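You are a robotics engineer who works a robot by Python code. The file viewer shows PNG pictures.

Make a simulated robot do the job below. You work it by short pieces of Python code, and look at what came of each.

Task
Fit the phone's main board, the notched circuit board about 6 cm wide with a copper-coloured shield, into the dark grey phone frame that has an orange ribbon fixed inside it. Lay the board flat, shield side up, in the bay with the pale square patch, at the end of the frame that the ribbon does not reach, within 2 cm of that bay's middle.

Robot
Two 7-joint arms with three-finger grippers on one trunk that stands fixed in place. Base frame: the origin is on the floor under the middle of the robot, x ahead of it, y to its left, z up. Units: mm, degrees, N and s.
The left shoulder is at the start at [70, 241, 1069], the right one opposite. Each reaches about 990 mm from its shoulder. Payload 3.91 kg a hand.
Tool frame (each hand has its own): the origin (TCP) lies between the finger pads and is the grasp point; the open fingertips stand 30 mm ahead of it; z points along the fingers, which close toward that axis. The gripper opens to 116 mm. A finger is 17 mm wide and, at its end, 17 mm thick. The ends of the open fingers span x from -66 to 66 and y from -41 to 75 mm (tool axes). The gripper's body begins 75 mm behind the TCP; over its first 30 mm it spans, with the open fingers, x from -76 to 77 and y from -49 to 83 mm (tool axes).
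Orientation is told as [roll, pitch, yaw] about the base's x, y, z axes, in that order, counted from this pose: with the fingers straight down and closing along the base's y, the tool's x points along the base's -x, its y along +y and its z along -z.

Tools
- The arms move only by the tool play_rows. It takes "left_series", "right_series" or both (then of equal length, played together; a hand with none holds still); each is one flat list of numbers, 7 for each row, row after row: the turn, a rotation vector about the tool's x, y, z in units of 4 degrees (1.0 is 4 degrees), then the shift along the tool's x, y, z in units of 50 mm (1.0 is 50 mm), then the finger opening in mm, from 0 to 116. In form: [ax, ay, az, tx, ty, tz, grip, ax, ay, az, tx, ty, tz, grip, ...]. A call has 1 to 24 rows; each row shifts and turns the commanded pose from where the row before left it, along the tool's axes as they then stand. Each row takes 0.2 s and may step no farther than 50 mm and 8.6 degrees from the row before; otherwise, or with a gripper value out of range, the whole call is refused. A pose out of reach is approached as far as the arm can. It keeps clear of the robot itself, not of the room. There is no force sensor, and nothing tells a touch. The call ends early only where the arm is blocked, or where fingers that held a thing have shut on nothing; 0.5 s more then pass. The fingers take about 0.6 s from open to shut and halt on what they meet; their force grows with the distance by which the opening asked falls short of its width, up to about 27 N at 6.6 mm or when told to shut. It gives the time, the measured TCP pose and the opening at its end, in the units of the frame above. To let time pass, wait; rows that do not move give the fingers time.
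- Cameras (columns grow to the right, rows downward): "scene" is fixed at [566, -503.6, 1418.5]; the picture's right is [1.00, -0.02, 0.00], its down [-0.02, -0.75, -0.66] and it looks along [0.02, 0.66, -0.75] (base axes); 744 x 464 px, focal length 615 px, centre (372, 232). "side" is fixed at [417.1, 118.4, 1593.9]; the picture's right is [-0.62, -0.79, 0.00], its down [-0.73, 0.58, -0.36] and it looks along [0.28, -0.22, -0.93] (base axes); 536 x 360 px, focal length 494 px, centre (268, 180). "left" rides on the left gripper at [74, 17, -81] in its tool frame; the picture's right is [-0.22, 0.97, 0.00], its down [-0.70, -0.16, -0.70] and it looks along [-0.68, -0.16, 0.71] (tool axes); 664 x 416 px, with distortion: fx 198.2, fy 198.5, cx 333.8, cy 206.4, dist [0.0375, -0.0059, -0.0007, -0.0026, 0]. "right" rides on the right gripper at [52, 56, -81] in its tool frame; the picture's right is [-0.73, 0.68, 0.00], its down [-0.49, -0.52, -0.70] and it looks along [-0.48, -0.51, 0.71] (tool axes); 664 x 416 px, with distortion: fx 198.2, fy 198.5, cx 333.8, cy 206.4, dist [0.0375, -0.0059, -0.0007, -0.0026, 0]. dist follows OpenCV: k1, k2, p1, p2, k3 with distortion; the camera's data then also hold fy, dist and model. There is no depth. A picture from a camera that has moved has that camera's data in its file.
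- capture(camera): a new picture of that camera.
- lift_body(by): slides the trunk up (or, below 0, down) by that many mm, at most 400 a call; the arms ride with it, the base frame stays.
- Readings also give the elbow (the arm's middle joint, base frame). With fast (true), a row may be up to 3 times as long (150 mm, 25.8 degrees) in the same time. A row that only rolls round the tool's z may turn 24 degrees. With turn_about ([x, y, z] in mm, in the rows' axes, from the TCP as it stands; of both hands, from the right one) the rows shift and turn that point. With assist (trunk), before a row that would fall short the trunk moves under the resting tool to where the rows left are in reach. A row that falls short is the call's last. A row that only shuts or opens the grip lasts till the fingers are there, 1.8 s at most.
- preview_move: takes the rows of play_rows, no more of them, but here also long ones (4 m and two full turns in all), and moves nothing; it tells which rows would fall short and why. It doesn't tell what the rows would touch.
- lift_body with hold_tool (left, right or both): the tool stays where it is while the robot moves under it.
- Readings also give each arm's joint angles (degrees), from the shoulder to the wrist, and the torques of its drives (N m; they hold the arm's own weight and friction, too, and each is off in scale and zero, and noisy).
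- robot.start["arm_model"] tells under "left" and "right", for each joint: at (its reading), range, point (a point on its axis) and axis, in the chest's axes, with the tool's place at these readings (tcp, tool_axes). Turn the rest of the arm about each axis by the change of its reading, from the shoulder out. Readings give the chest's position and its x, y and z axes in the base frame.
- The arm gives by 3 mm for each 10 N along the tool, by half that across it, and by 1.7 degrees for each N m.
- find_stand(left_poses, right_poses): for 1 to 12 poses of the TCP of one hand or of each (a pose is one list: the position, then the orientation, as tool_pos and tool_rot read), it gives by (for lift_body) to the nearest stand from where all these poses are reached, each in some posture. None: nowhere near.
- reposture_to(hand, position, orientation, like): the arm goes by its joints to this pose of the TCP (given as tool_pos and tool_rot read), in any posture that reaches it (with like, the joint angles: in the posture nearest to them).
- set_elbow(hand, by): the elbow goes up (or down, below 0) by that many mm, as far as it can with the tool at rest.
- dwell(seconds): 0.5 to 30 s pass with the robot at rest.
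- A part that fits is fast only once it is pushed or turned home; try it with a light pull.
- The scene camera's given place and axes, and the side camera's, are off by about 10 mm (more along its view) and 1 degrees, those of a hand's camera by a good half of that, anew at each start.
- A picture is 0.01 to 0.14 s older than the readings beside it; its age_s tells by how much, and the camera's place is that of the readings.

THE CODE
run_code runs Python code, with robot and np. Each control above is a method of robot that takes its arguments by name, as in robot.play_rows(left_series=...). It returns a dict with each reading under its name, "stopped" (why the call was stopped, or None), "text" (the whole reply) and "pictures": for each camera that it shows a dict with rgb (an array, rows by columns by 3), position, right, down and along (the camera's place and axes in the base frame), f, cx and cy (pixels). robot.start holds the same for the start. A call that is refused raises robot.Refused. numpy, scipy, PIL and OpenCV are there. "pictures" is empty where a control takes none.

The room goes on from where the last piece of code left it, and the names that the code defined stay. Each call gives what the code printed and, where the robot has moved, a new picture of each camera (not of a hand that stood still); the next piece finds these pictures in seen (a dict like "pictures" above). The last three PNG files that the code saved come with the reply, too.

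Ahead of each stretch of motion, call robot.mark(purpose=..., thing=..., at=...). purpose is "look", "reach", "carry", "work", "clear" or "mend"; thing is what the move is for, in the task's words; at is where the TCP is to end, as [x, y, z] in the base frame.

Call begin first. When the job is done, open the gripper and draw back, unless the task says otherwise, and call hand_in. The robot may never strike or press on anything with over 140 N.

Request:
begin()

```text
The code runs in /workdir/runs/start0.
t: 0.0
left_tool_pos: [597.4, 226.2, 964.9]
left_tool_rot: [0.0, 0.1, 0.1]
left_opening: 116.0
left_joint angles: [154.7, 1.9, 3.4, 100.1, 13.5, -64.0, 21.9]
left_joint torques: [20.61, 0.79, 0.53, -11.43, 0.15, -0.06, -0.07]
left_elbow: [257.2, 251.0, 1391.1]
right_tool_pos: [393.8, -185.4, 1006.5]
right_tool_rot: [0.1, 0.1, 0.1]
right_opening: 115.9
right_joint angles: [147.9, 55.4, 57.3, 132.9, 92.8, 100.9, -144.9]
right_joint torques: [9.57, -6.9, 7.23, -5.31, -0.02, 0.09, 0.1]
right_elbow: [209.5, -531.9, 1255.6]
trunk travel left (down, up): [-606.0, 234.0]
chest position: [2.9, -1.4, 1068.6]
chest axes: [[1.0, -0.0002, -0.0034], [0.0002, 1.0, 0.0007], [0.0034, -0.0007, 1.0]]
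at 0 s; pictures: scene, right, left, side
```

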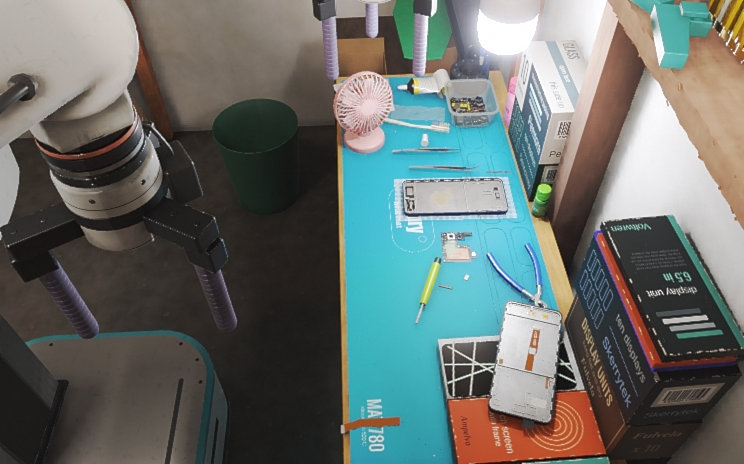

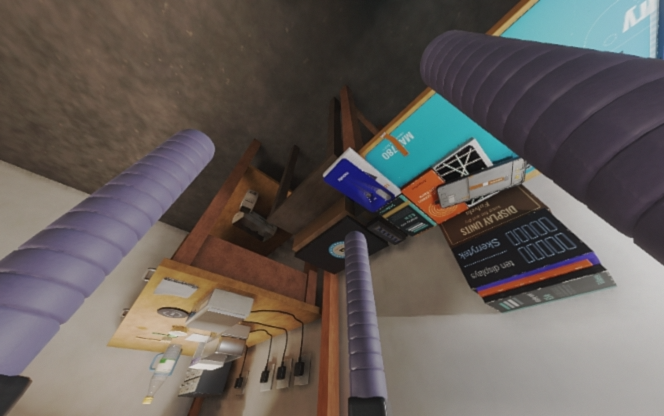

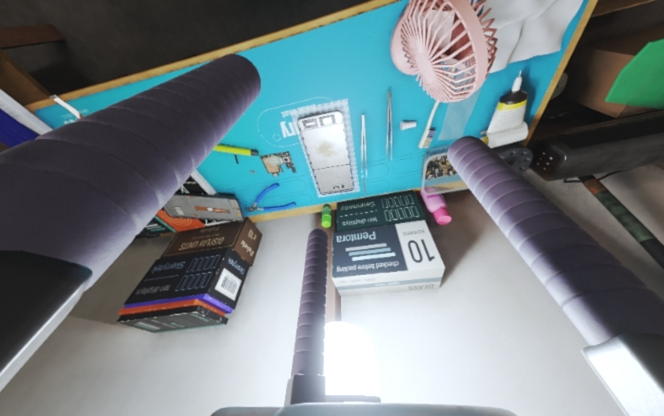

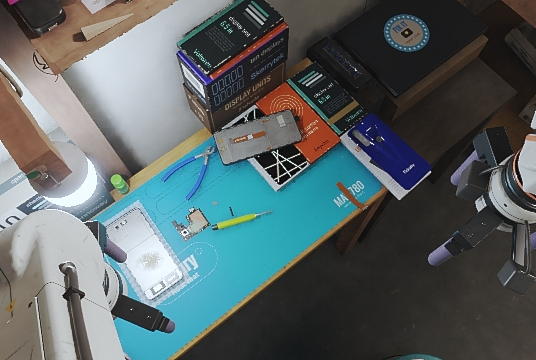

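```python
import numpy as np, cv2
from PIL import Image
print(robot.start.keys())
P=robot.start['pictures']
for k,v in P.items():
    print(k,{a:(b if a!='rgb' else b.shape) for a,b in v.items()})
print(robot.start['arm_model'])
def crop(pic,x0,y0,x1,y1,s,name):
    im=pic['rgb'] if isinstance(pic,dict) else pic
    c=cv2.resize(np.ascontiguousarray(im[y0:y1,x0:x1]),None,fx=s,fy=s,interpolation=cv2.INTER_CUBIC)
    Image.fromarray(c).save(name)
crop(P['scene'],470,285,590,440,7,'a.png')
crop(P['scene'],390,165,530,305,7,'b.png')
crop(P['side'],160,95,320,250,7,'c.png')
```

```text
dict_keys(['stopped', 'text', 't', 'left_tool_pos', 'left_tool_rot', 'left_opening', 'left_joint angles', 'left_joint torques', 'left_elbow', 'right_tool_pos', 'right_tool_rot', 'right_opening', 'right_joint angles', 'right_joint torques', 'right_elbow', 'trunk travel left (down, up)', 'chest position', 'chest axes', 'pictures', 'arm_model'])
scene {'position': array([ 566. , -503.6, 1418.5]), 'right': array([ 0.9997, -0.0242,  0.    ]), 'down': array([-0.0182, -0.7543, -0.6563]), 'along': array([ 0.0159,  0.6561, -0.7545]), 'f': 615.1, 'cx': 372.0, 'cy': 232.0, 'age_s': 0.022, 'rgb': (464, 744, 3)}
right {'position': array([ 341.2, -130.2, 1087.1]), 'right': array([ 7.325e-01,  6.807e-01, -2.000e-04]), 'down': array([ 0.4882, -0.5252,  0.6971]), 'along': array([ 0.4744, -0.5107, -0.717 ]), 'f': 198.2, 'cx': 333.8, 'cy': 206.4, 'fy': 198.5, 'dist': array([ 0.0375, -0.0059, -0.0007, -0.0026,  0.    ]), 'model': 'radial', 'age_s': 0.023, 'rgb': (416, 664, 3)}
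left {'position': array([ 524.4,  244.1, 1045.4]), 'right': array([2.232e-01, 9.748e-01, 4.000e-04]), 'down': array([ 0.6975, -0.1599,  0.6986]), 'along': array([ 0.681 , -0.1556, -0.7155]), 'f': 198.2, 'cx': 333.8, 'cy': 206.4, 'fy': 198.5, 'dist': array([ 0.0375, -0.0059, -0.0007, -0.0026,  0.    ]), 'model': 'radial', 'age_s': 0.048, 'rgb': (416, 664, 3)}
side {'position': array([ 417.1,  118.4, 1593.9]), 'right': array([-0.6176, -0.7865,  0.    ]), 'down': array([-0.7339,  0.5763, -0.3596]), 'along': array([ 0.2828, -0.2221, -0.9331]), 'f': 493.8, 'cx': 268.0, 'cy': 180.0, 'age_s': 0.037, 'rgb': (360, 536, 3)}
{'left': {'at': [154.66, 1.89, 3.42, 100.08, 13.46, -63.98, 21.88], 'range': [[-66.0, 170.0], [-23.0, 147.0], [-147.0, 147.0], [2.0, 144.0], [-164.0, 164.0], [-164.0, 164.0], [-172.0, 172.0]], 'point': [[66.4, 165.8, 0.5], [66.4, 241.7, 0.4], [113.6, 245.4, 100.9], [253.0, 252.2, 321.5], [373.6, 244.8, 276.5], [589.9, 227.6, 124.2], [590.3, 227.6, 69.2]], 'axis': [[0.0, -1.0, 0.0007], [-0.9052, 0.0003, 0.425], [-0.4248, -0.0336, -0.9047], [0.04, 0.9976, -0.0558], [-0.8161, 0.0649, 0.5743], [-0.3256, -0.8031, 0.4989], [-0.0059, 0.0008, 1.0]], 'slides': [False, False, False, False, False, False, False], 'tcp': [591.3, 227.4, -100.8], 'tool_axes': [[-1.0, 0.0001, -0.0059], [0.0001, 1.0, -0.0008], [0.0059, -0.0008, -1.0]]}, 'right': {'at': [147.95, 55.43, 57.3, 132.92, 92.77, 100.88, -144.86], 'range': [[-66.0, 170.0], [-23.0, 147.0], [-147.0, 147.0], [2.0, 144.0], [-164.0, 164.0], [-164.0, 164.0], [-172.0, 172.0]], 'point': [[66.4, -164.4, 0.7], [66.4, -240.3, 0.8], [99.6, -331.7, 54.3], [204.1, -529.4, 189.2], [279.4, -424.9, 194.1], [385.4, -183.5, 165.8], [385.7, -183.5, 110.8]], 'axis': [[0.0, -1.0, 0.0007], [0.8493, -0.0003, -0.5279], [0.2995, -0.8231, 0.4825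], [-0.4799, 0.3071, 0.8218], [0.4, 0.9103, -0.1066], [-0.4954, 0.7082, -0.503], [0.0055, -0.0002, -1.0]], 'slides': [False, False, False, False, False, False, False], 'tcp': [386.6, -183.6, -59.2], 'tool_axes': [[-1.0, 0.0004, -0.0055], [0.0004, 1.0, -0.0002], [0.0055, -0.0002, -1.0]]}}
at 0 s; pictures: a.png, b.png, c.png
```

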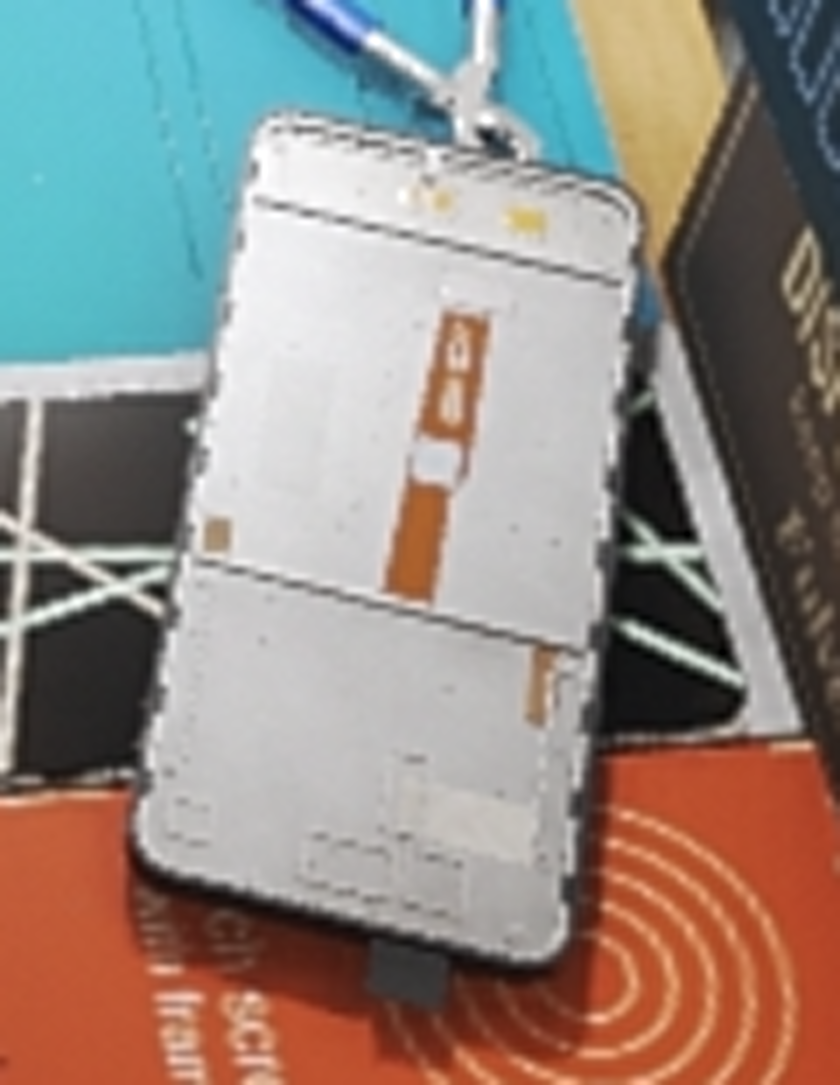

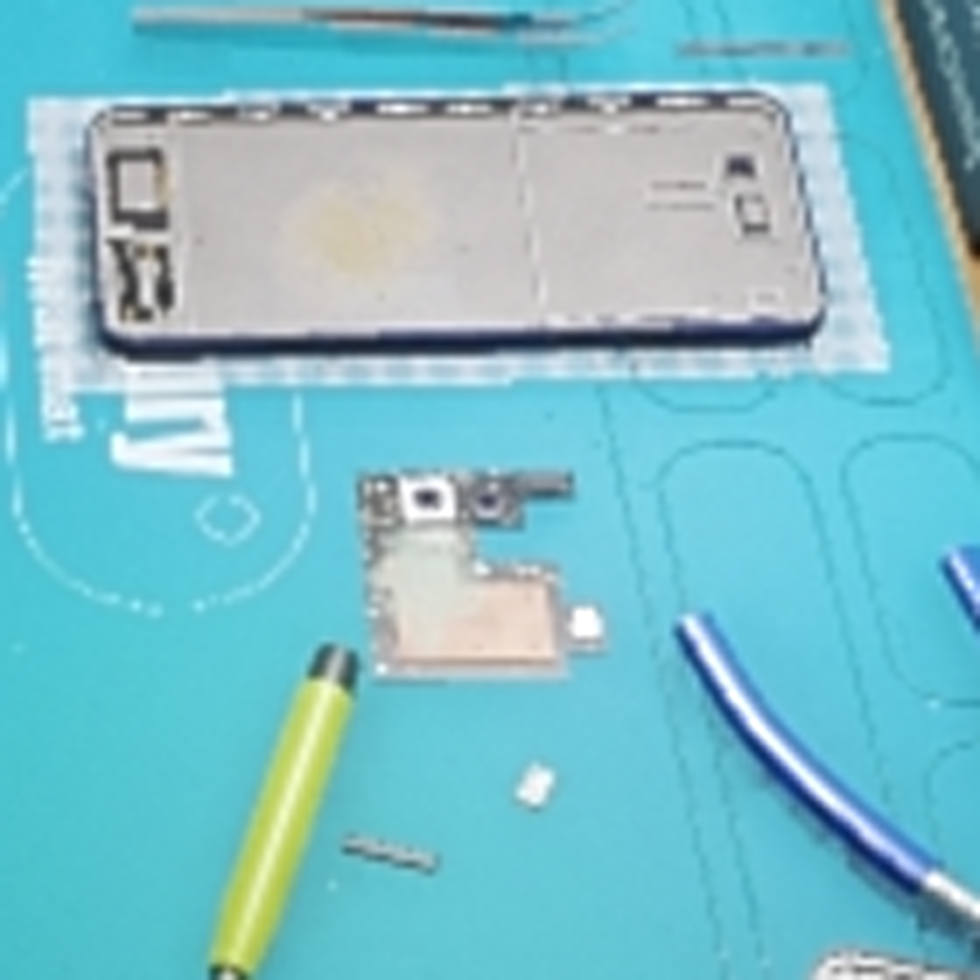

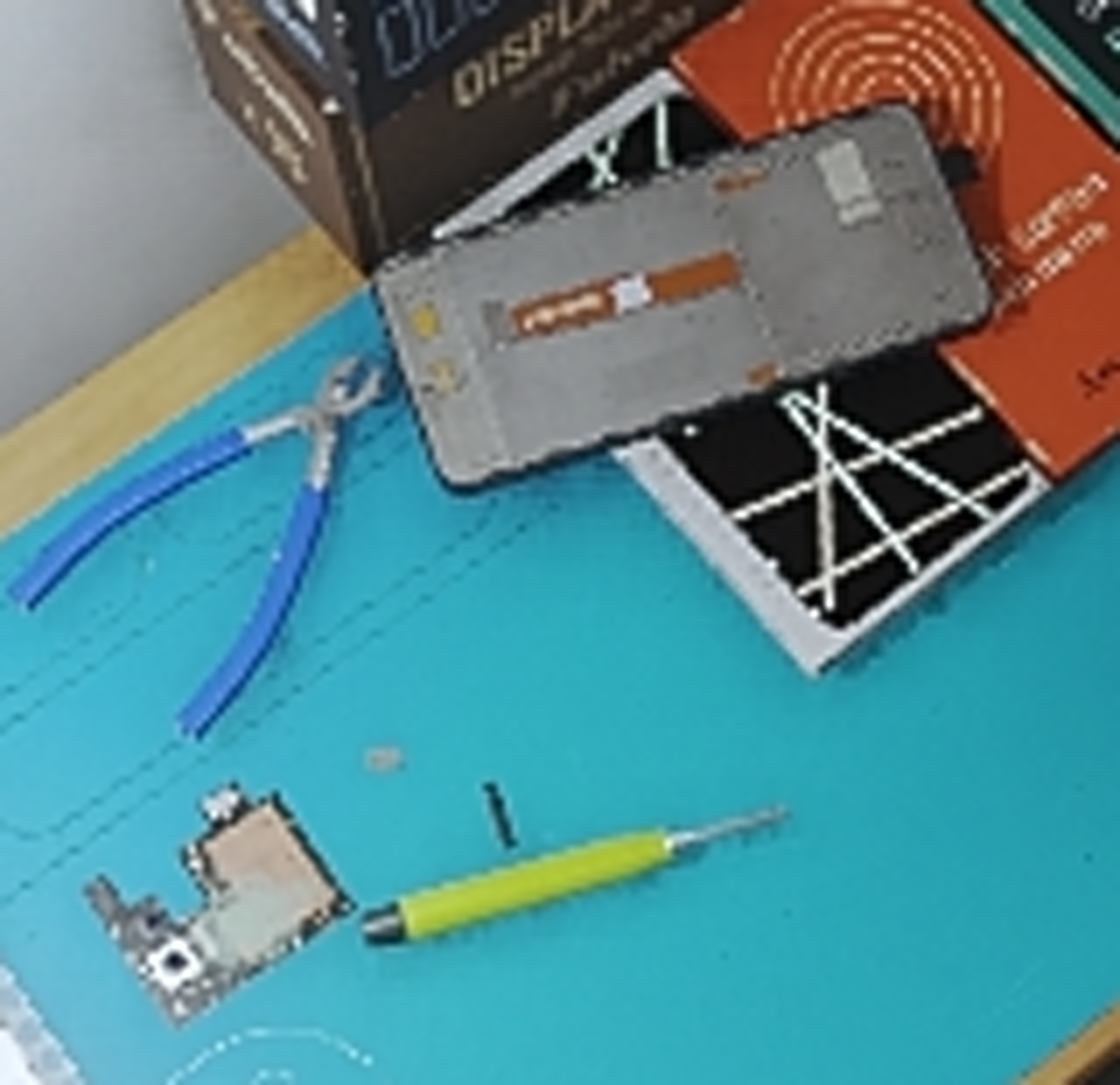

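```python
from scipy.spatial.transform import Rotation as Rot
def avg(cam,n=8):
    ps=[robot.capture(camera=cam)['pictures'][cam] for i in range(n)]
    p=dict(ps[-1]); p['rgb']=np.mean([q['rgb'].astype(float) for q in ps],0).round().astype(np.uint8); return p
A={c:avg(c) for c in ['scene','side','left','right']}
def ray(p,uv):
    if 'dist' in p:
        K=np.array([[p['f'],0,p['cx']],[0,p['fy'],p['cy']],[0,0,1]])
        x,y=cv2.undistortPoints(np.array([[uv]],float),K,np.array(p['dist']))[0,0]
    else: x,y=(uv[0]-p['cx'])/p['f'],(uv[1]-p['cy'])/p['f']
    d=p['along']+x*p['right']+y*p['down']; return np.array(p['position'],float),d/np.linalg.norm(d)
def proj(p,X):
    X=np.atleast_2d(X)-p['position']; c=np.stack([X@p['right'],X@p['down'],X@p['along']],1)
    if 'dist' in p:
        K=np.array([[p['f'],0,p['cx']],[0,p['fy'],p['cy']],[0,0,1]])
        return cv2.projectPoints(c,np.zeros(3),np.zeros(3),K,np.array(p['dist']))[0][:,0]
    return c[:,:2]/c[:,2:]*p['f']+[p['cx'],p['cy']]
def tri(obs):
    M=np.zeros((3,3));b=np.zeros(3);rs=[ray(p,uv) for p,uv in obs]
    for o,d in rs:
        Q=np.eye(3)-np.outer(d,d);M+=Q;b+=Q@o
    X=np.linalg.solve(M,b)
    return X,[round(float(np.linalg.norm(np.cross(X-o,d))),1) for o,d in rs]
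def onz(p,uv,z):
    o,d=ray(p,uv);return o+d*(z-o[2])/d[2]
np.set_printoptions(precision=1,suppress=True)
def un(x0,y0,s,u,v): return (x0+(u+.5)/s-.5,y0+(v+.5)/s-.5)
a=lambda u,v:un(470,285,7,u,v);b=lambda u,v:un(390,165,7,u,v);c=lambda u,v:un(160,95,7,u,v)
pairs={'cam':(b(428,497),c(175,962)),'bc_near':(b(375,680),c(355,908)),'bc_far':(b(360,472),c(180,1025)),'bc_r':(b(567,678),c(278,792)),'arm':(b(572,483),c(95,882)),'tab':(b(586,623),c(222,805)),
'small':(b(537,785),c(383,758)),'pl':(b(690,622),c(190,730)),'drv':(b(337,652),c(368,930)),
'yel':(a(525,218),c(425,322)),'white':(a(437,462),c(630,293)),'sq':(a(217,535),c(763,376)),'patch':(a(480,825),c(840,168)),'tab2':(a(408,975),c(957,163)),'rib':(a(410,597),c(738,267))}
for k,(p,q) in pairs.items(): print(k,*tri([(A['scene'],p),(A['side'],q)]))
crop(A['left'],200,90,380,230,6,'a.png')
crop(A['scene'],425,220,495,295,14,'b.png')
crop(A['side'],160,195,230,255,14,'c.png')
```

```text
cam [697.1  92.9 720.6] [1.2, 1.2]
bc_near [681.4  47.2 715.9] [1.3, 1.3]
bc_far [683.2 101.5 719.1] [1.5, 1.5]
bc_r [720.2  44.8 718. ] [2.0, 2.0]
arm [728.5  97.1 719.4] [1.4, 1.4]
tab [726.   58.7 718.9] [1.9, 1.9]
small [710.5  17.3 718.3] [2.0, 2.0]
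pl [746.2  53.7 724.7] [1.8, 1.8]
drv [672.7  48.6 723.5] [1.7, 1.7]
yel [800.1 -63.5 737.5] [2.9, 2.9]
white [ 773.7 -113.6  735.4] [3.4, 3.4]
sq [ 731.7 -126.9  734.7] [3.6, 3.6]
patch [ 767.7 -183.2  735.8] [3.0, 3.0]
tab2 [ 749.4 -209.7  736.3] [3.9, 3.9]
rib [ 762.1 -141.4  737. ] [4.5, 4.5]
at 0 s; pictures: a.png, b.png, c.png
```

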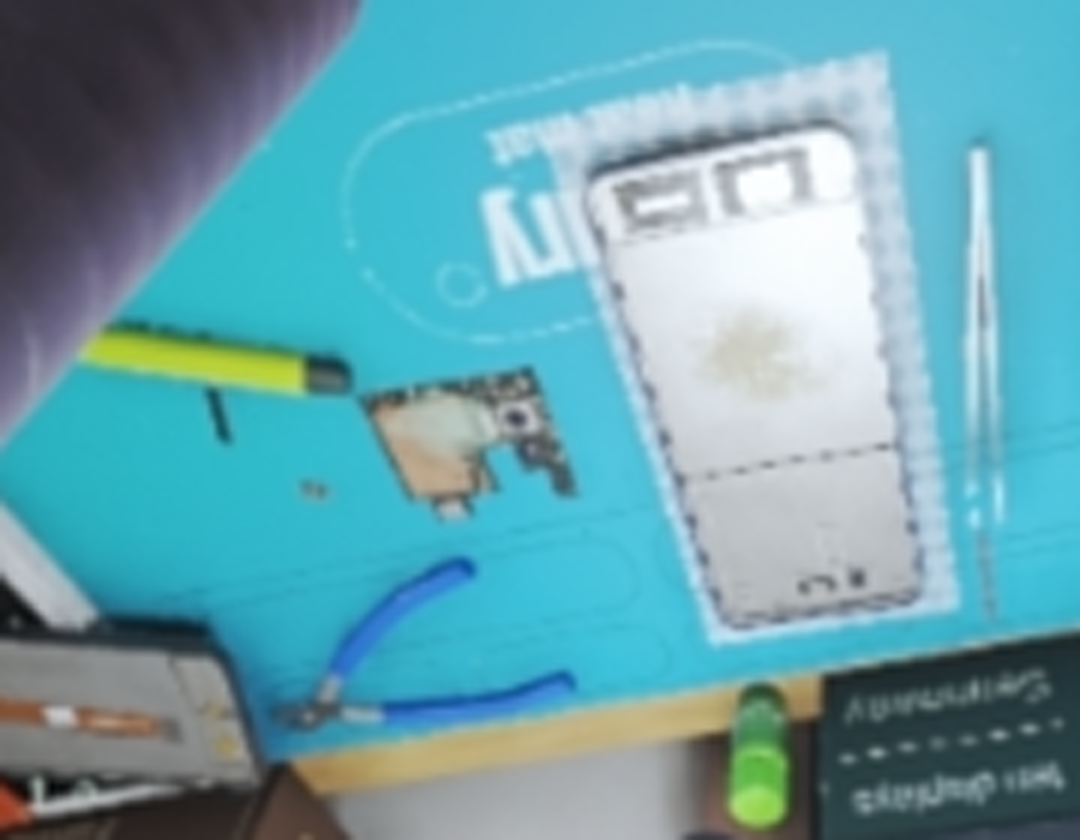

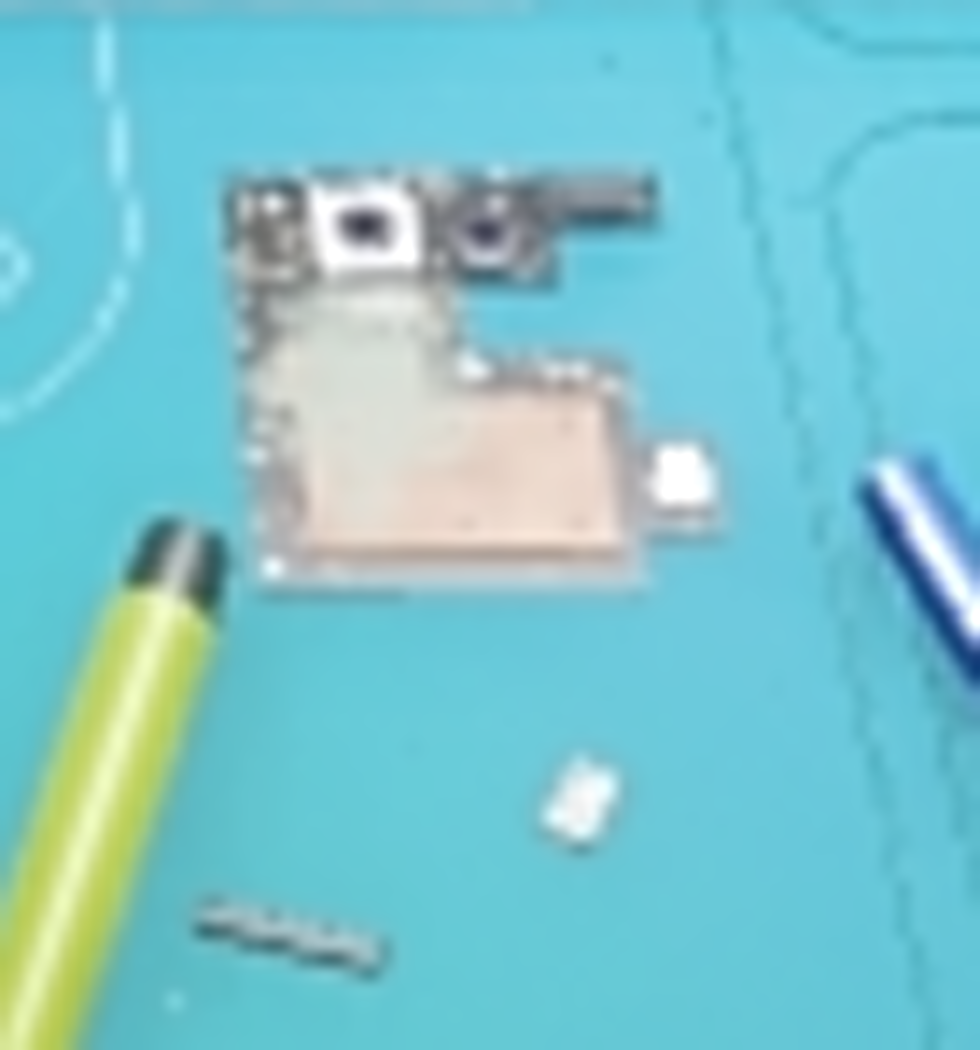

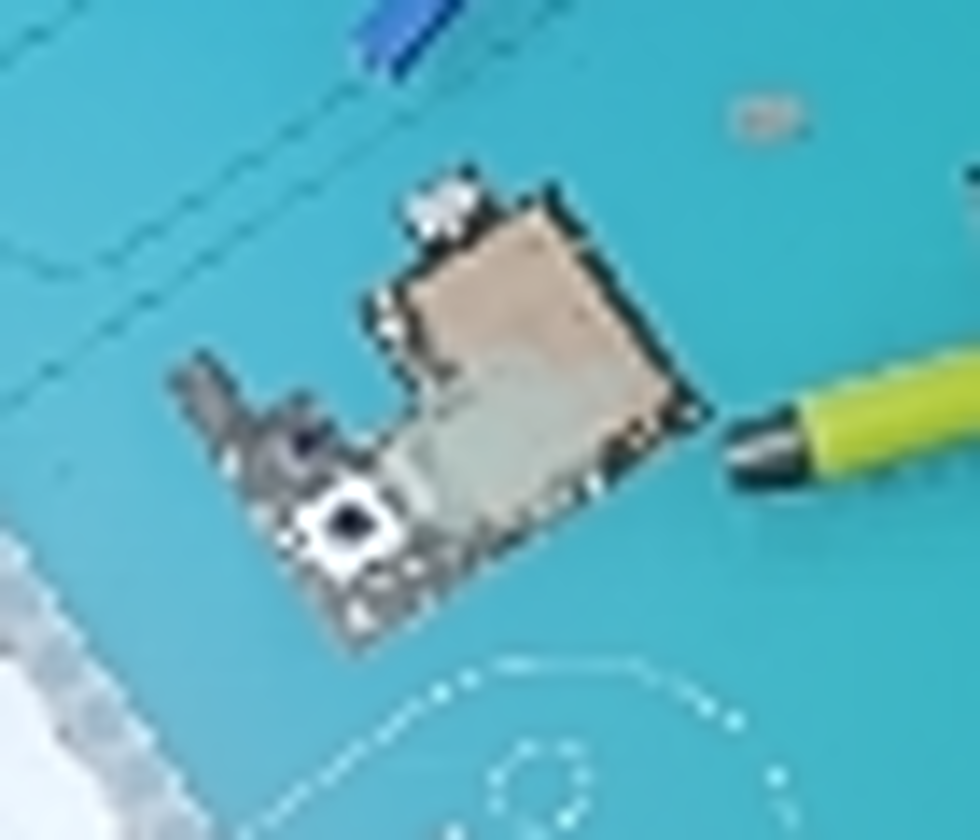

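```python
crop(A['scene'],30,240,260,350,5,'a.png')
crop(A['scene'],300,0,450,100,7,'b.png')
crop(A['right'],0,0,664,416,2,'c.png')
```

```text
at 0 s; pictures: a.png, b.png, c.png
```

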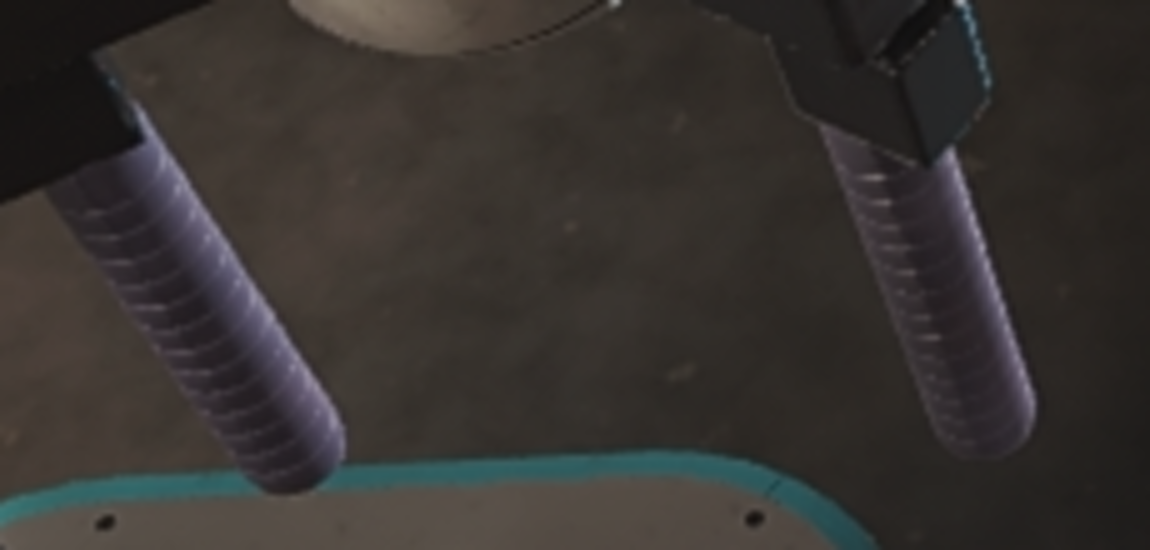

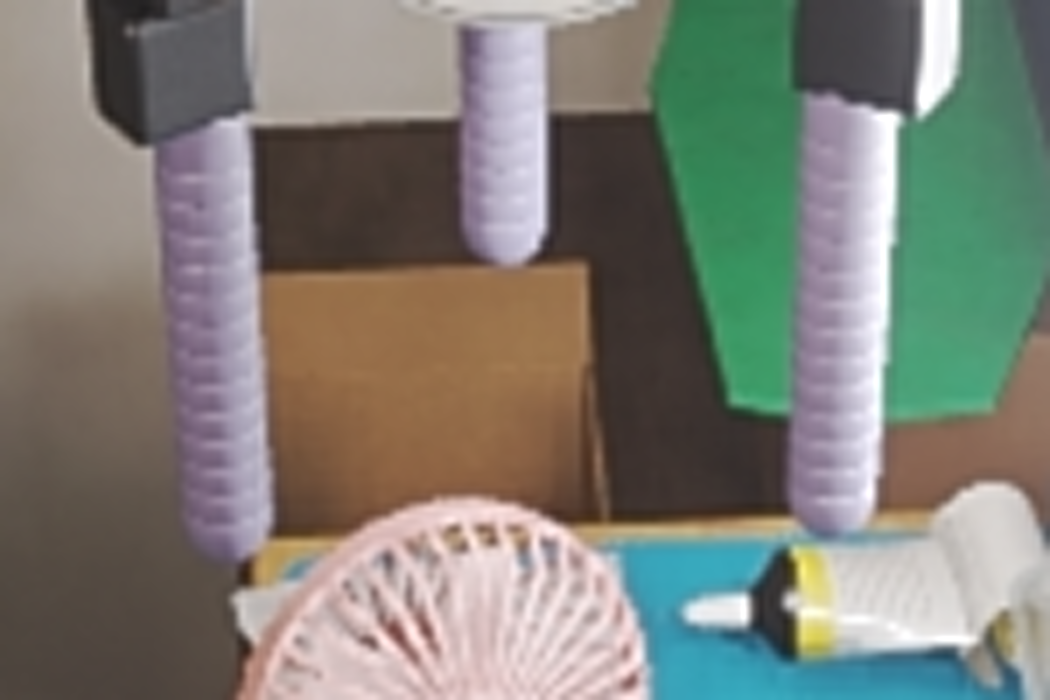

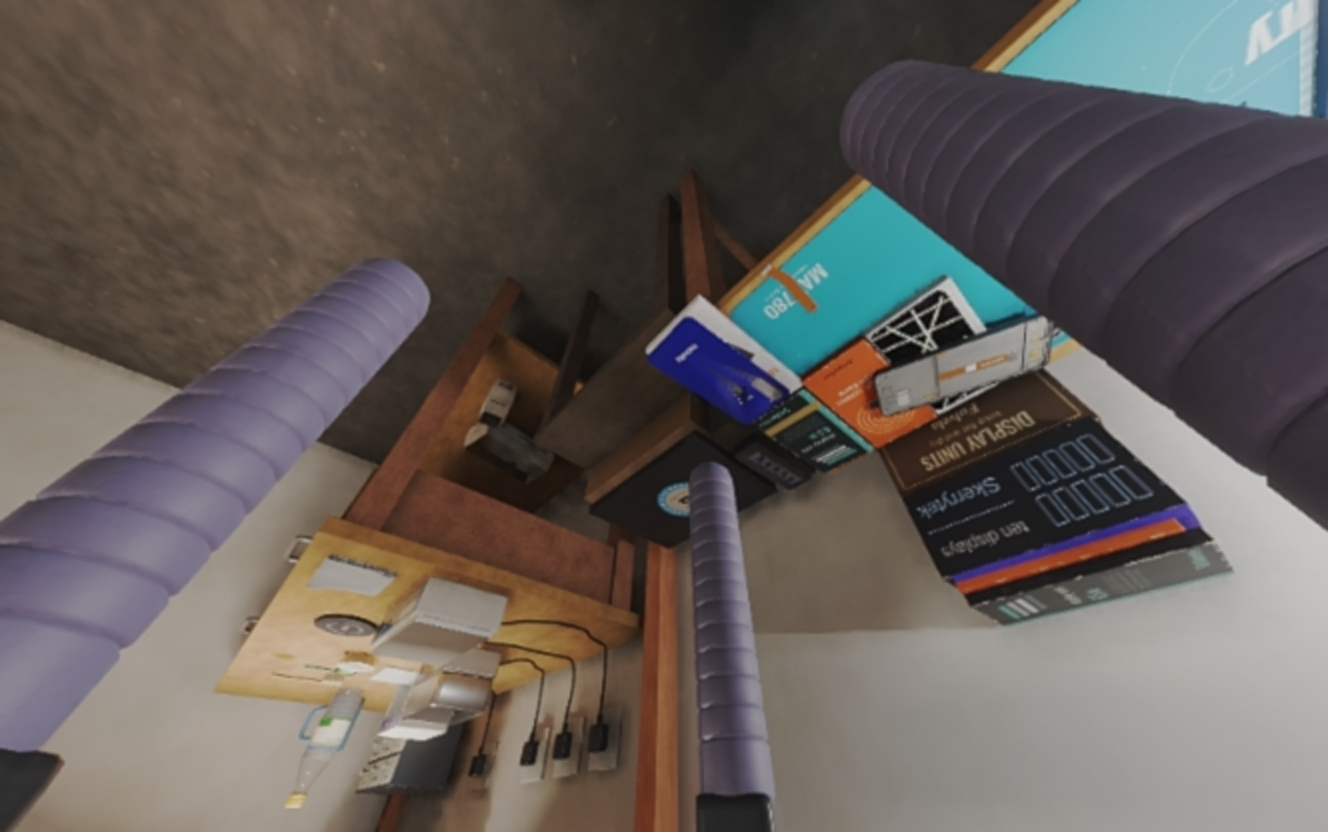

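```python
R0=np.diag([-1.,1,-1])
def Rof(rpy): return Rot.from_euler('xyz',rpy,degrees=True).as_matrix()@R0
S=robot.start
def fing(op):
    r=op/2+8.5
    return np.array([[r*np.cos(t),r*np.sin(t)] for t in np.radians([90,210,330])])
for h in ['left','right']:
    R=Rof(S[h+'_tool_rot']);T=np.array(S[h+'_tool_pos'])
    print(h,R.T@(A[h]['position']-T))
    for f in fing(116):
        X=[T+R@np.array([f[0],f[1],z]) for z in (21.5,30)]
        print(f,[ (cn,proj(A[cn],X).round(1).tolist()) for cn in (h,'scene','side')])
def tile(items,name):
    ims=[cv2.resize(np.ascontiguousarray(p['rgb'][y0:y1,x0:x1]),None,fx=s,fy=s,interpolation=cv2.INTER_CUBIC) for p,x0,y0,x1,y1,s in items]
    H=max(i.shape[0] for i in ims)
    Image.fromarray(np.hstack([np.pad(i,((0,H-i.shape[0]),(0,0),(0,0))) for i in ims])).save(name)
tile([(A['right'],160,115,230,185,8),(A['right'],325,215,395,285,8)],'a.png')
tile([(A['left'],430,120,500,190,8),(A['left'],285,210,355,280,8)],'b.png')
tile([(A['side'],140,300,190,350,11),(A['side'],415,230,465,280,11)],'c.png')
```

```text
left [ 73.1  18.  -80.4]
[ 0.  66.5] [('left', [[444.3, 157.1], [438.8, 149.8]]), ('scene', [[380.4, 30.0], [380.3, 35.4]]), ('side', [[70.0, 341.2], [72.5, 341.6]])]
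[-57.6 -33.3] [('left', [[309.6, 239.1], [310.5, 231.2]]), ('scene', [[426.3, 70.0], [425.9, 75.4]]), ('side', [[113.6, 256.9], [115.5, 258.2]])]
[ 57.6 -33.3] [('left', [[230.2, 90.2], [236.6, 85.1]]), ('scene', [[339.5, 71.1], [339.8, 76.6]]), ('side', [[161.9, 327.5], [163.2, 328.1]])]
right [ 52.6  55.4 -80.4]
[ 0.  66.5] [('right', [[434.4, 93.7], [428.2, 88.4]]), ('scene', [[178.3, 229.2], [180.4, 235.1]]), ('side', [[429.7, 259.9], [427.6, 261.3]])]
[-57.6 -33.3] [('right', [[357.8, 240.0], [356.9, 232.2]]), ('scene', [[226.2, 318.0], [228.0, 323.5]]), ('side', [[452.4, 179.8], [450.2, 182.1]])]
[ 57.6 -33.3] [('right', [[222.8, 159.3], [228.3, 151.8]]), ('scene', [[86.8, 320.9], [90.3, 326.4]]), ('side', [[518.9, 246.9], [515.7, 248.5]])]
at 0 s; pictures: a.png, b.png, c.png
```

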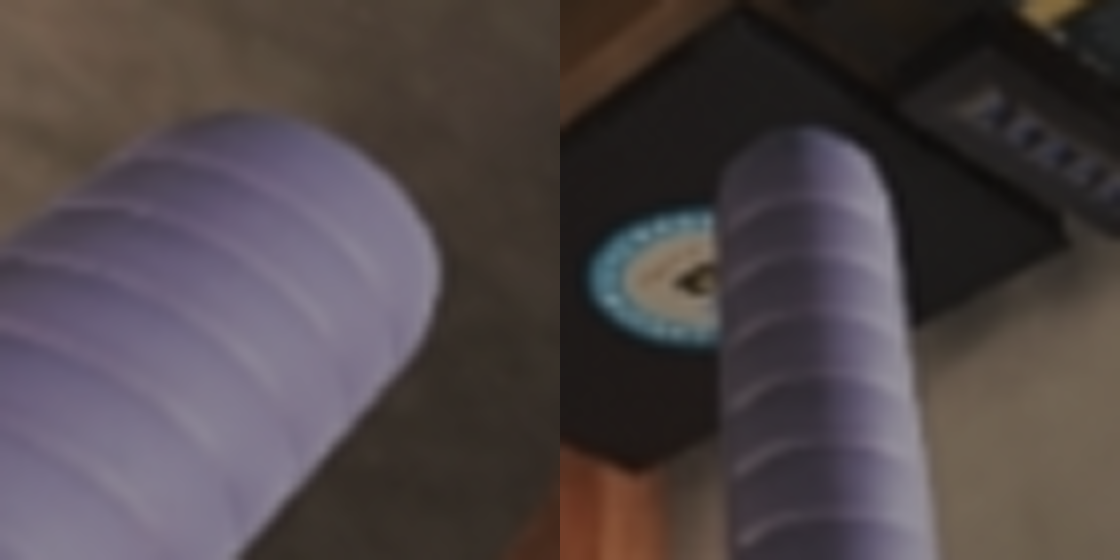

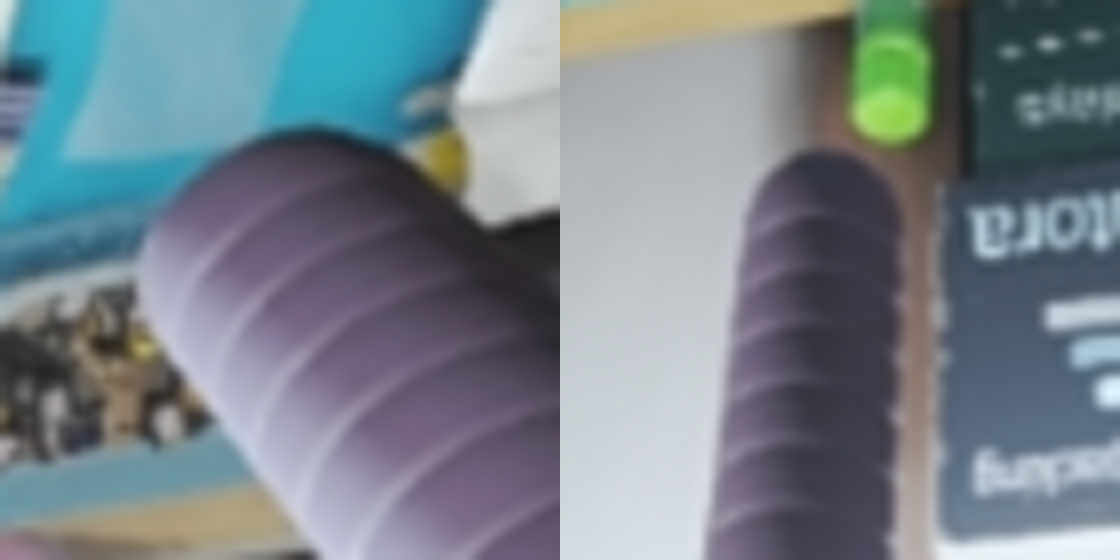

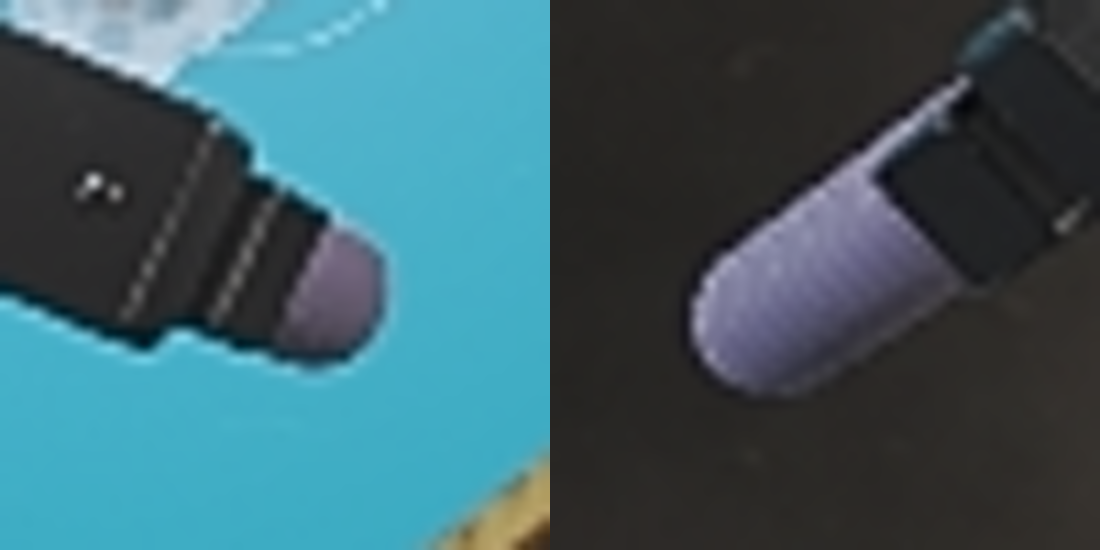

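```python
from scipy.optimize import least_squares
from scipy.ndimage import map_coordinates, gaussian_filter
def refine(im,poly,step=4,w=3.,sig=0.7):
    imf=gaussian_filter(im.astype(float),(sig,sig,0));out=[]
    poly=np.array(poly,float)
    for p,q in zip(poly[:-1],poly[1:]):
        L=np.linalg.norm(q-p);t=(q-p)/L;n=np.array([-t[1],t[0]])
        for s in np.arange(0,L,step):
            o=p+t*s;ts=np.arange(-w,w+.01,.1);pts=o+ts[:,None]*n
            v=np.stack([map_coordinates(imf[...,k],[pts[:,1],pts[:,0]],order=3,mode='nearest') for k in range(3)],1) if False else np.stack([cv2.remap(imf[...,k].astype(np.float32),pts[None,:,0].astype(np.float32),pts[None,:,1].astype(np.float32),cv2.INTER_CUBIC)[0] for k in range(3)],1)
            g=np.linalg.norm(v[10:]-v[:-10],axis=1);i=g.argmax()
            if 0<i<len(g)-1 and g[i]>8: out.append(pts[i+5])
    return np.array(out)
polR={2:np.array([(10,513),(100,452),(200,378),(300,303),(355,265),(372,258),(390,259),(415,272),(429,295),(420,322),(330,425),(220,548),(120,652),(55,738)])/2,
1:np.array([(698,780),(696,680),(692,560),(690,480),(695,467),(710,462),(725,466),(732,480),(745,570),(760,680),(772,780)])/2,
0:np.array([(1320,117),(1150,94),(1000,73),(910,61),(885,66),(862,84),(846,105),(840,130),(846,158),(860,175),(950,242),(1060,328),(1170,405),(1270,485)])/2}
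polL={2:np.array([(5,150),(60,126),(130,97),(200,66),(232,54),(246,57),(256,68),(261,82),(258,95),(220,143),(160,208),(95,272)]),
1:np.array([(292,370),(299,310),(304,265),(308,237),(311,231),(317,228),(324,231),(327,238),(326,280),(325,320)]),
0:np.array([(585,342),(530,270),(480,202),(455,172),(447,157),(449,146),(458,139),(468,136),(480,141),(500,157),(560,207),(620,258),(660,292)])}
E={'right':{k:refine(A['right']['rgb'],v) for k,v in polR.items()},'left':{k:refine(A['left']['rgb'],v) for k,v in polL.items()}}
Kh=np.array([[198.2,0,333.8],[0,198.5,206.4],[0,0,1]]);Dh=np.array(A['left']['dist'])
def und(uv):
    x=cv2.undistortPointsIter(np.array(uv,float).reshape(-1,1,2),Kh,Dh,None,None,(3,50,1e-9))[:,0];d=np.c_[x,np.ones(len(x))];return d/np.linalg.norm(d,axis=1)[:,None]
NOM={}
for h in ['left','right']:
    R=Rof(S[h+'_tool_rot']);T=np.array(S[h+'_tool_pos']);p=A[h]
    NOM[h]=(R.T@(p['position']-T),Rot.from_matrix(R.T@np.c_[p['right'],p['down'],p['along']]).as_matrix())
def sil(o,D,f,r,rho,ztip,taper=0):
    # min signed distance along rays to rounded cylinder
    tc=((f-o[:2])@D[:,:2].T)/np.sum(D[:,:2]**2,1)
    ts=tc[:,None]+np.linspace(-35,35,561)[None]
    X=o+ts[...,None]*D[:,None,:]
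    a=np.linalg.norm(X[...,:2]-f,axis=2)-(r+taper*(ztip-X[...,2])-rho);b=X[...,2]-(ztip-rho)
    sd=np.hypot(np.maximum(a,0),np.maximum(b,0))+np.minimum(np.maximum(a,b),0)-rho
    return (sd/ts).min(1)*198
def fitcam(h,data,x0=None):
    Ds=[(op,k,und(v)) for op,e in data for k,v in e.items()]
    def res(x):
        o=NOM[h][0]+x[:3];Rc=Rot.from_rotvec(np.radians(x[3:6])).as_matrix()@NOM[h][1]
        r=[sil(o,D@Rc.T,fing(op)[k],x[6],x[7],30,x[8]) for op,k,D in Ds]
        return np.r_[np.concatenate(r),x[:3]/6*.5,x[3:6]/.6*.5]
    s=least_squares(res,[0,0,0,0,0,0,8.5,5,0] if x0 is None else x0,loss='soft_l1',f_scale=.5,diff_step=None,x_scale=[1,1,1,.3,.3,.3,.3,1,.01])
    return s
np.set_printoptions(precision=2,suppress=True)
for h in ['left','right']:
    s=fitcam(h,[(116,E[h])]);print(h,s.x,np.median(abs(s.fun)),np.std(s.fun))
    im=cv2.resize(A[h]['rgb'],None,fx=2,fy=2)
    for v in E[h].values():
        for p in v: cv2.circle(im,tuple((p*2+.5).round().astype(int).tolist()),1,(0,255,0),-1)
    Image.fromarray(im).save(h+'.png')
```

```text
left [-2.96 -7.97  3.53  0.07 -0.31  0.04  8.35  9.65  0.  ] 0.1316069353813452 0.3483585959247499
right [-13.8   -6.52  16.24  -0.14   0.71   0.36   8.42  -1.19  -0.  ] 0.12949025132373534 0.354423379111315
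at 0 s; pictures: left.png, right.png
```

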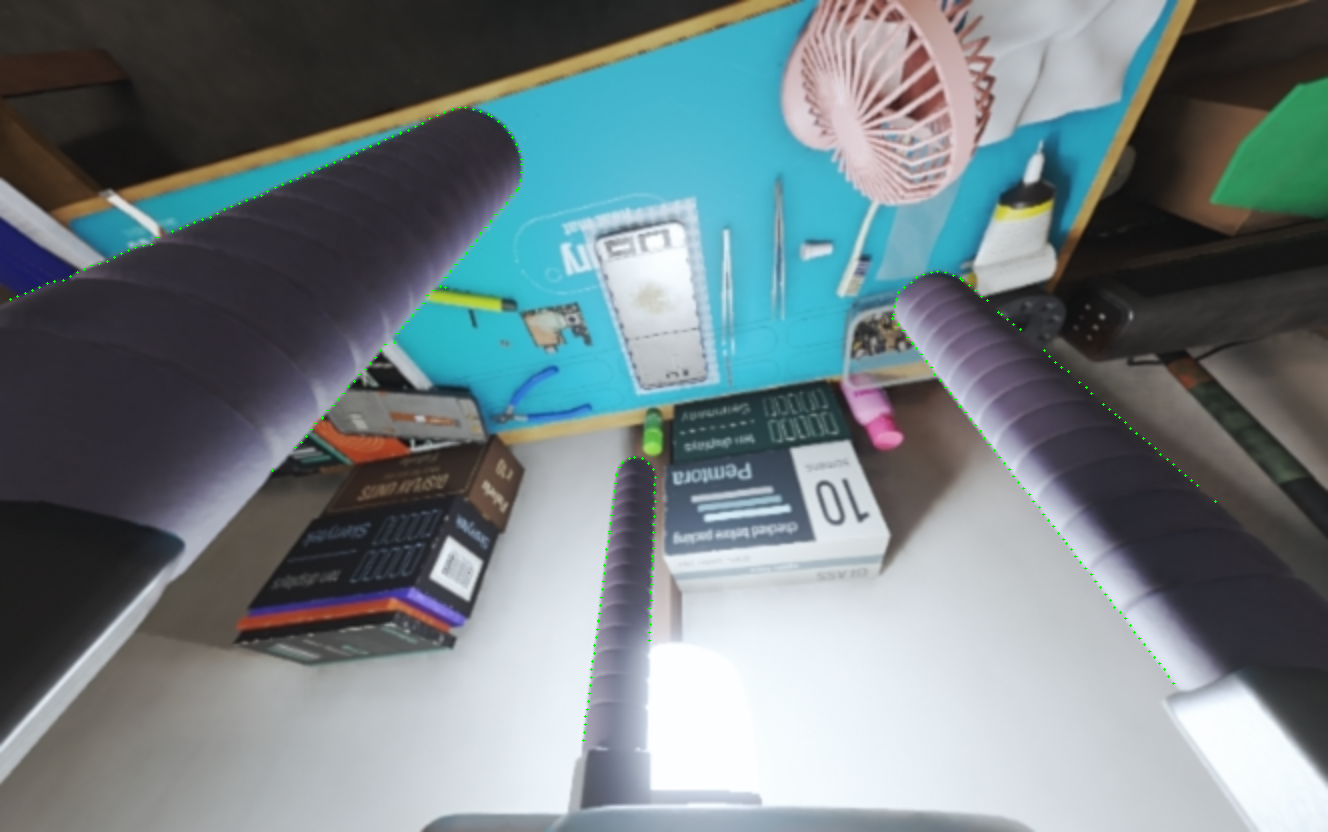

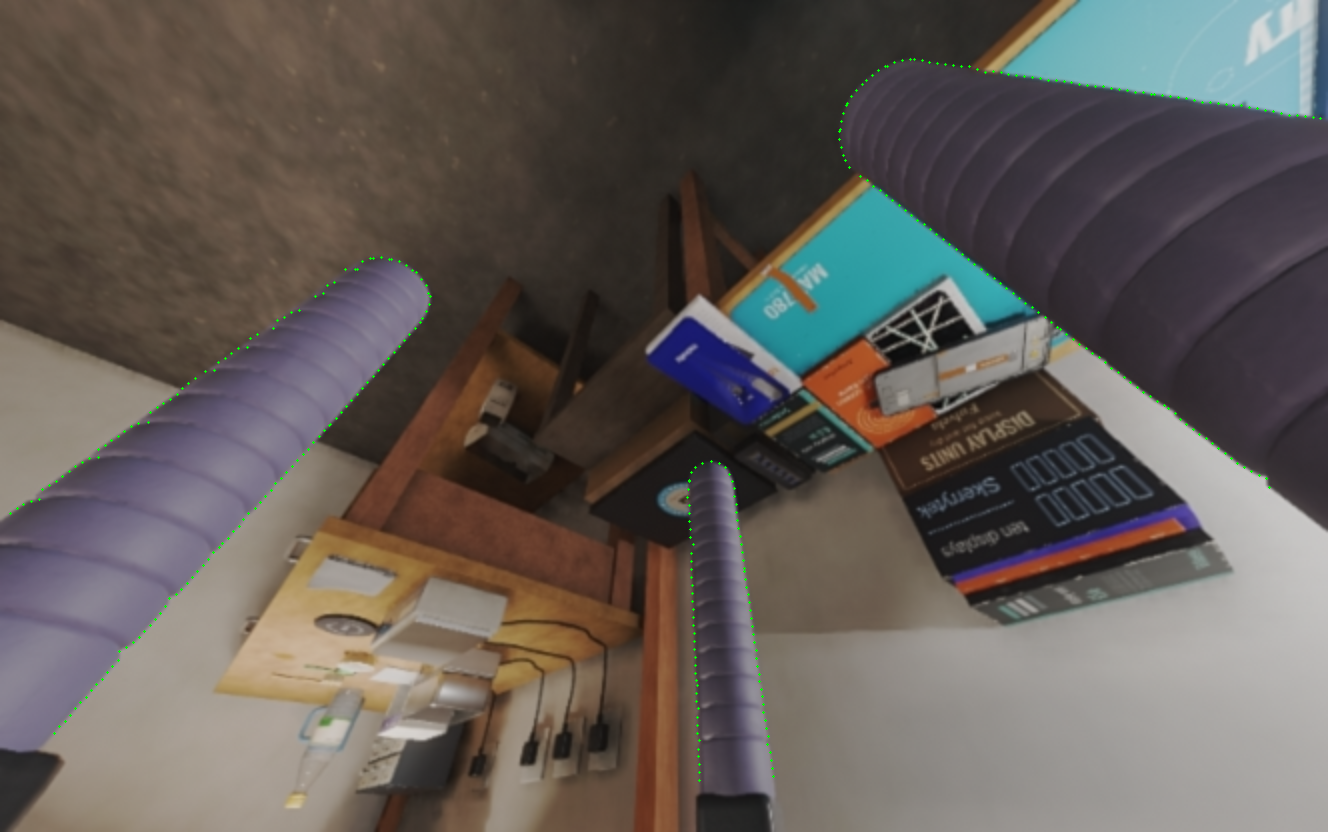

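```python
def fitcam2(h,data,rho,x0=None):
    Ds=[(op,k,und(v)) for op,e in data for k,v in e.items()]
    def res(x):
        o=NOM[h][0]+x[:3];Rc=Rot.from_rotvec(np.radians(x[3:6])).as_matrix()@NOM[h][1]
        r=[sil(o,D@Rc.T,fing(op)[k],x[6],rho,30,0) for op,k,D in Ds]
        return np.r_[np.concatenate(r),x[:3]/6*.25,x[3:6]/.6*.25]
    return least_squares(res,[0,0,0,0,0,0,8.4] if x0 is None else x0,loss='soft_l1',f_scale=.3)
for h in ['left','right']:
    x0=None
    for rho in [0.5,2,4,6,8.3]:
        s=fitcam2(h,[(116,E[h])],rho,x0);x0=s.x;print(h,rho,s.x,round(s.cost,2))
tile([(A['scene'],318,58,348,88,18),(A['scene'],404,54,434,84,18)],'a.png')
tile([(A['scene'],357,16,387,46,18),(A['scene'],210,305,240,335,18)],'b.png')
```

```text
left 0.5 [-2.98 -7.78 10.35  0.03 -0.32  0.15  8.45] 12.39
left 2 [-2.98 -7.79  9.29  0.04 -0.31  0.14  8.45] 11.74
left 4 [-2.98 -7.82  7.82  0.06 -0.31  0.12  8.44] 10.97
left 6 [-2.98 -7.85  6.35  0.07 -0.31  0.1   8.44] 10.33
left 8.3 [-2.97 -7.89  4.65  0.08 -0.3   0.08  8.44] 9.83
right 0.5 [-13.77  -6.53  15.91  -0.13   0.71   0.35   8.41] 12.8
right 2 [-13.79  -6.52  14.82  -0.15   0.7    0.36   8.41] 11.98
right 4 [-13.8   -6.51  13.34  -0.17   0.68   0.38   8.41] 10.96
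right 6 [-13.81  -6.51  11.85  -0.18   0.66   0.39   8.41] 10.12
right 8.3 [-13.82  -6.5   10.13  -0.2    0.65   0.4    8.41] 9.43
at 0 s; pictures: a.png, b.png
```

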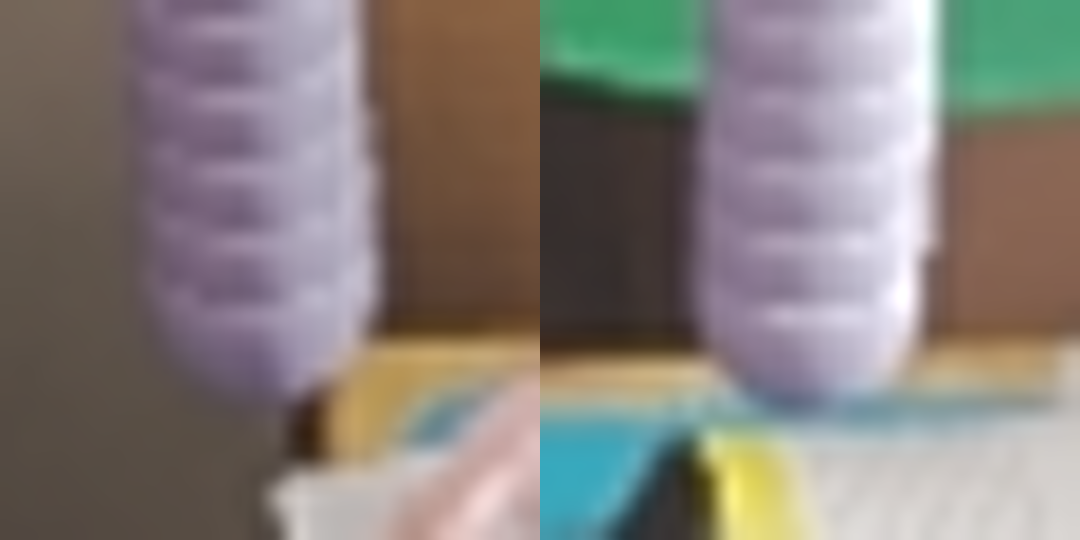

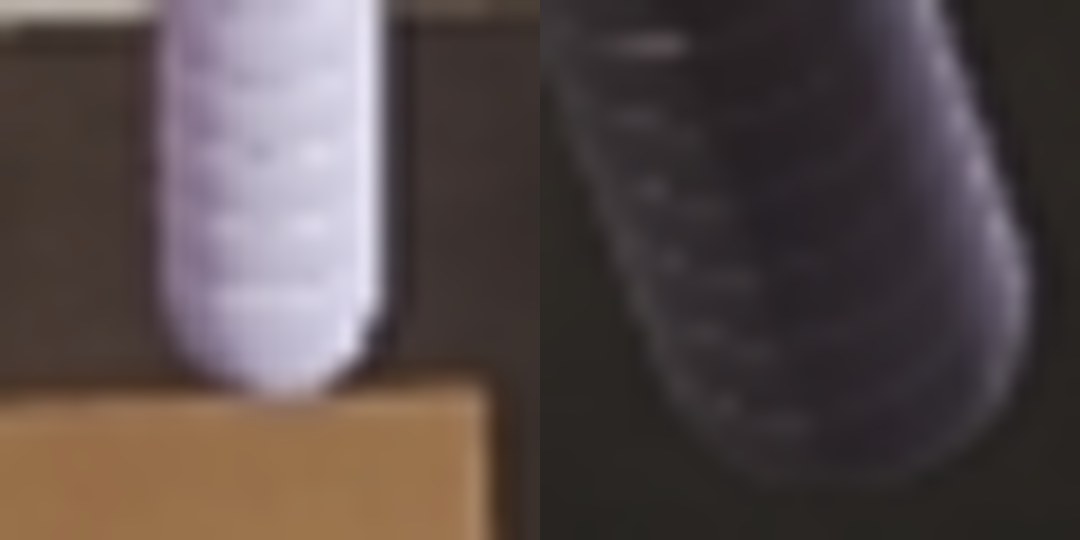

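```python
CAL={}
for h in ['left','right']:
    s=fitcam2(h,[(116,E[h])],8.4);x=s.x
    CAL[h]=(NOM[h][0]+x[:3],Rot.from_rotvec(np.radians(x[3:6])).as_matrix()@NOM[h][1]);print(h,CAL[h][0])
crop(A['right'],360,120,630,320,5,'a.png')
crop(A['scene'],420,200,744,464,4,'b.png')
crop(A['side'],160,0,400,220,5,'c.png')
```

```text
left [ 70.14  10.14 -75.8 ]
right [ 51.17  67.92 -80.41]
at 0 s; pictures: a.png, b.png, c.png
```

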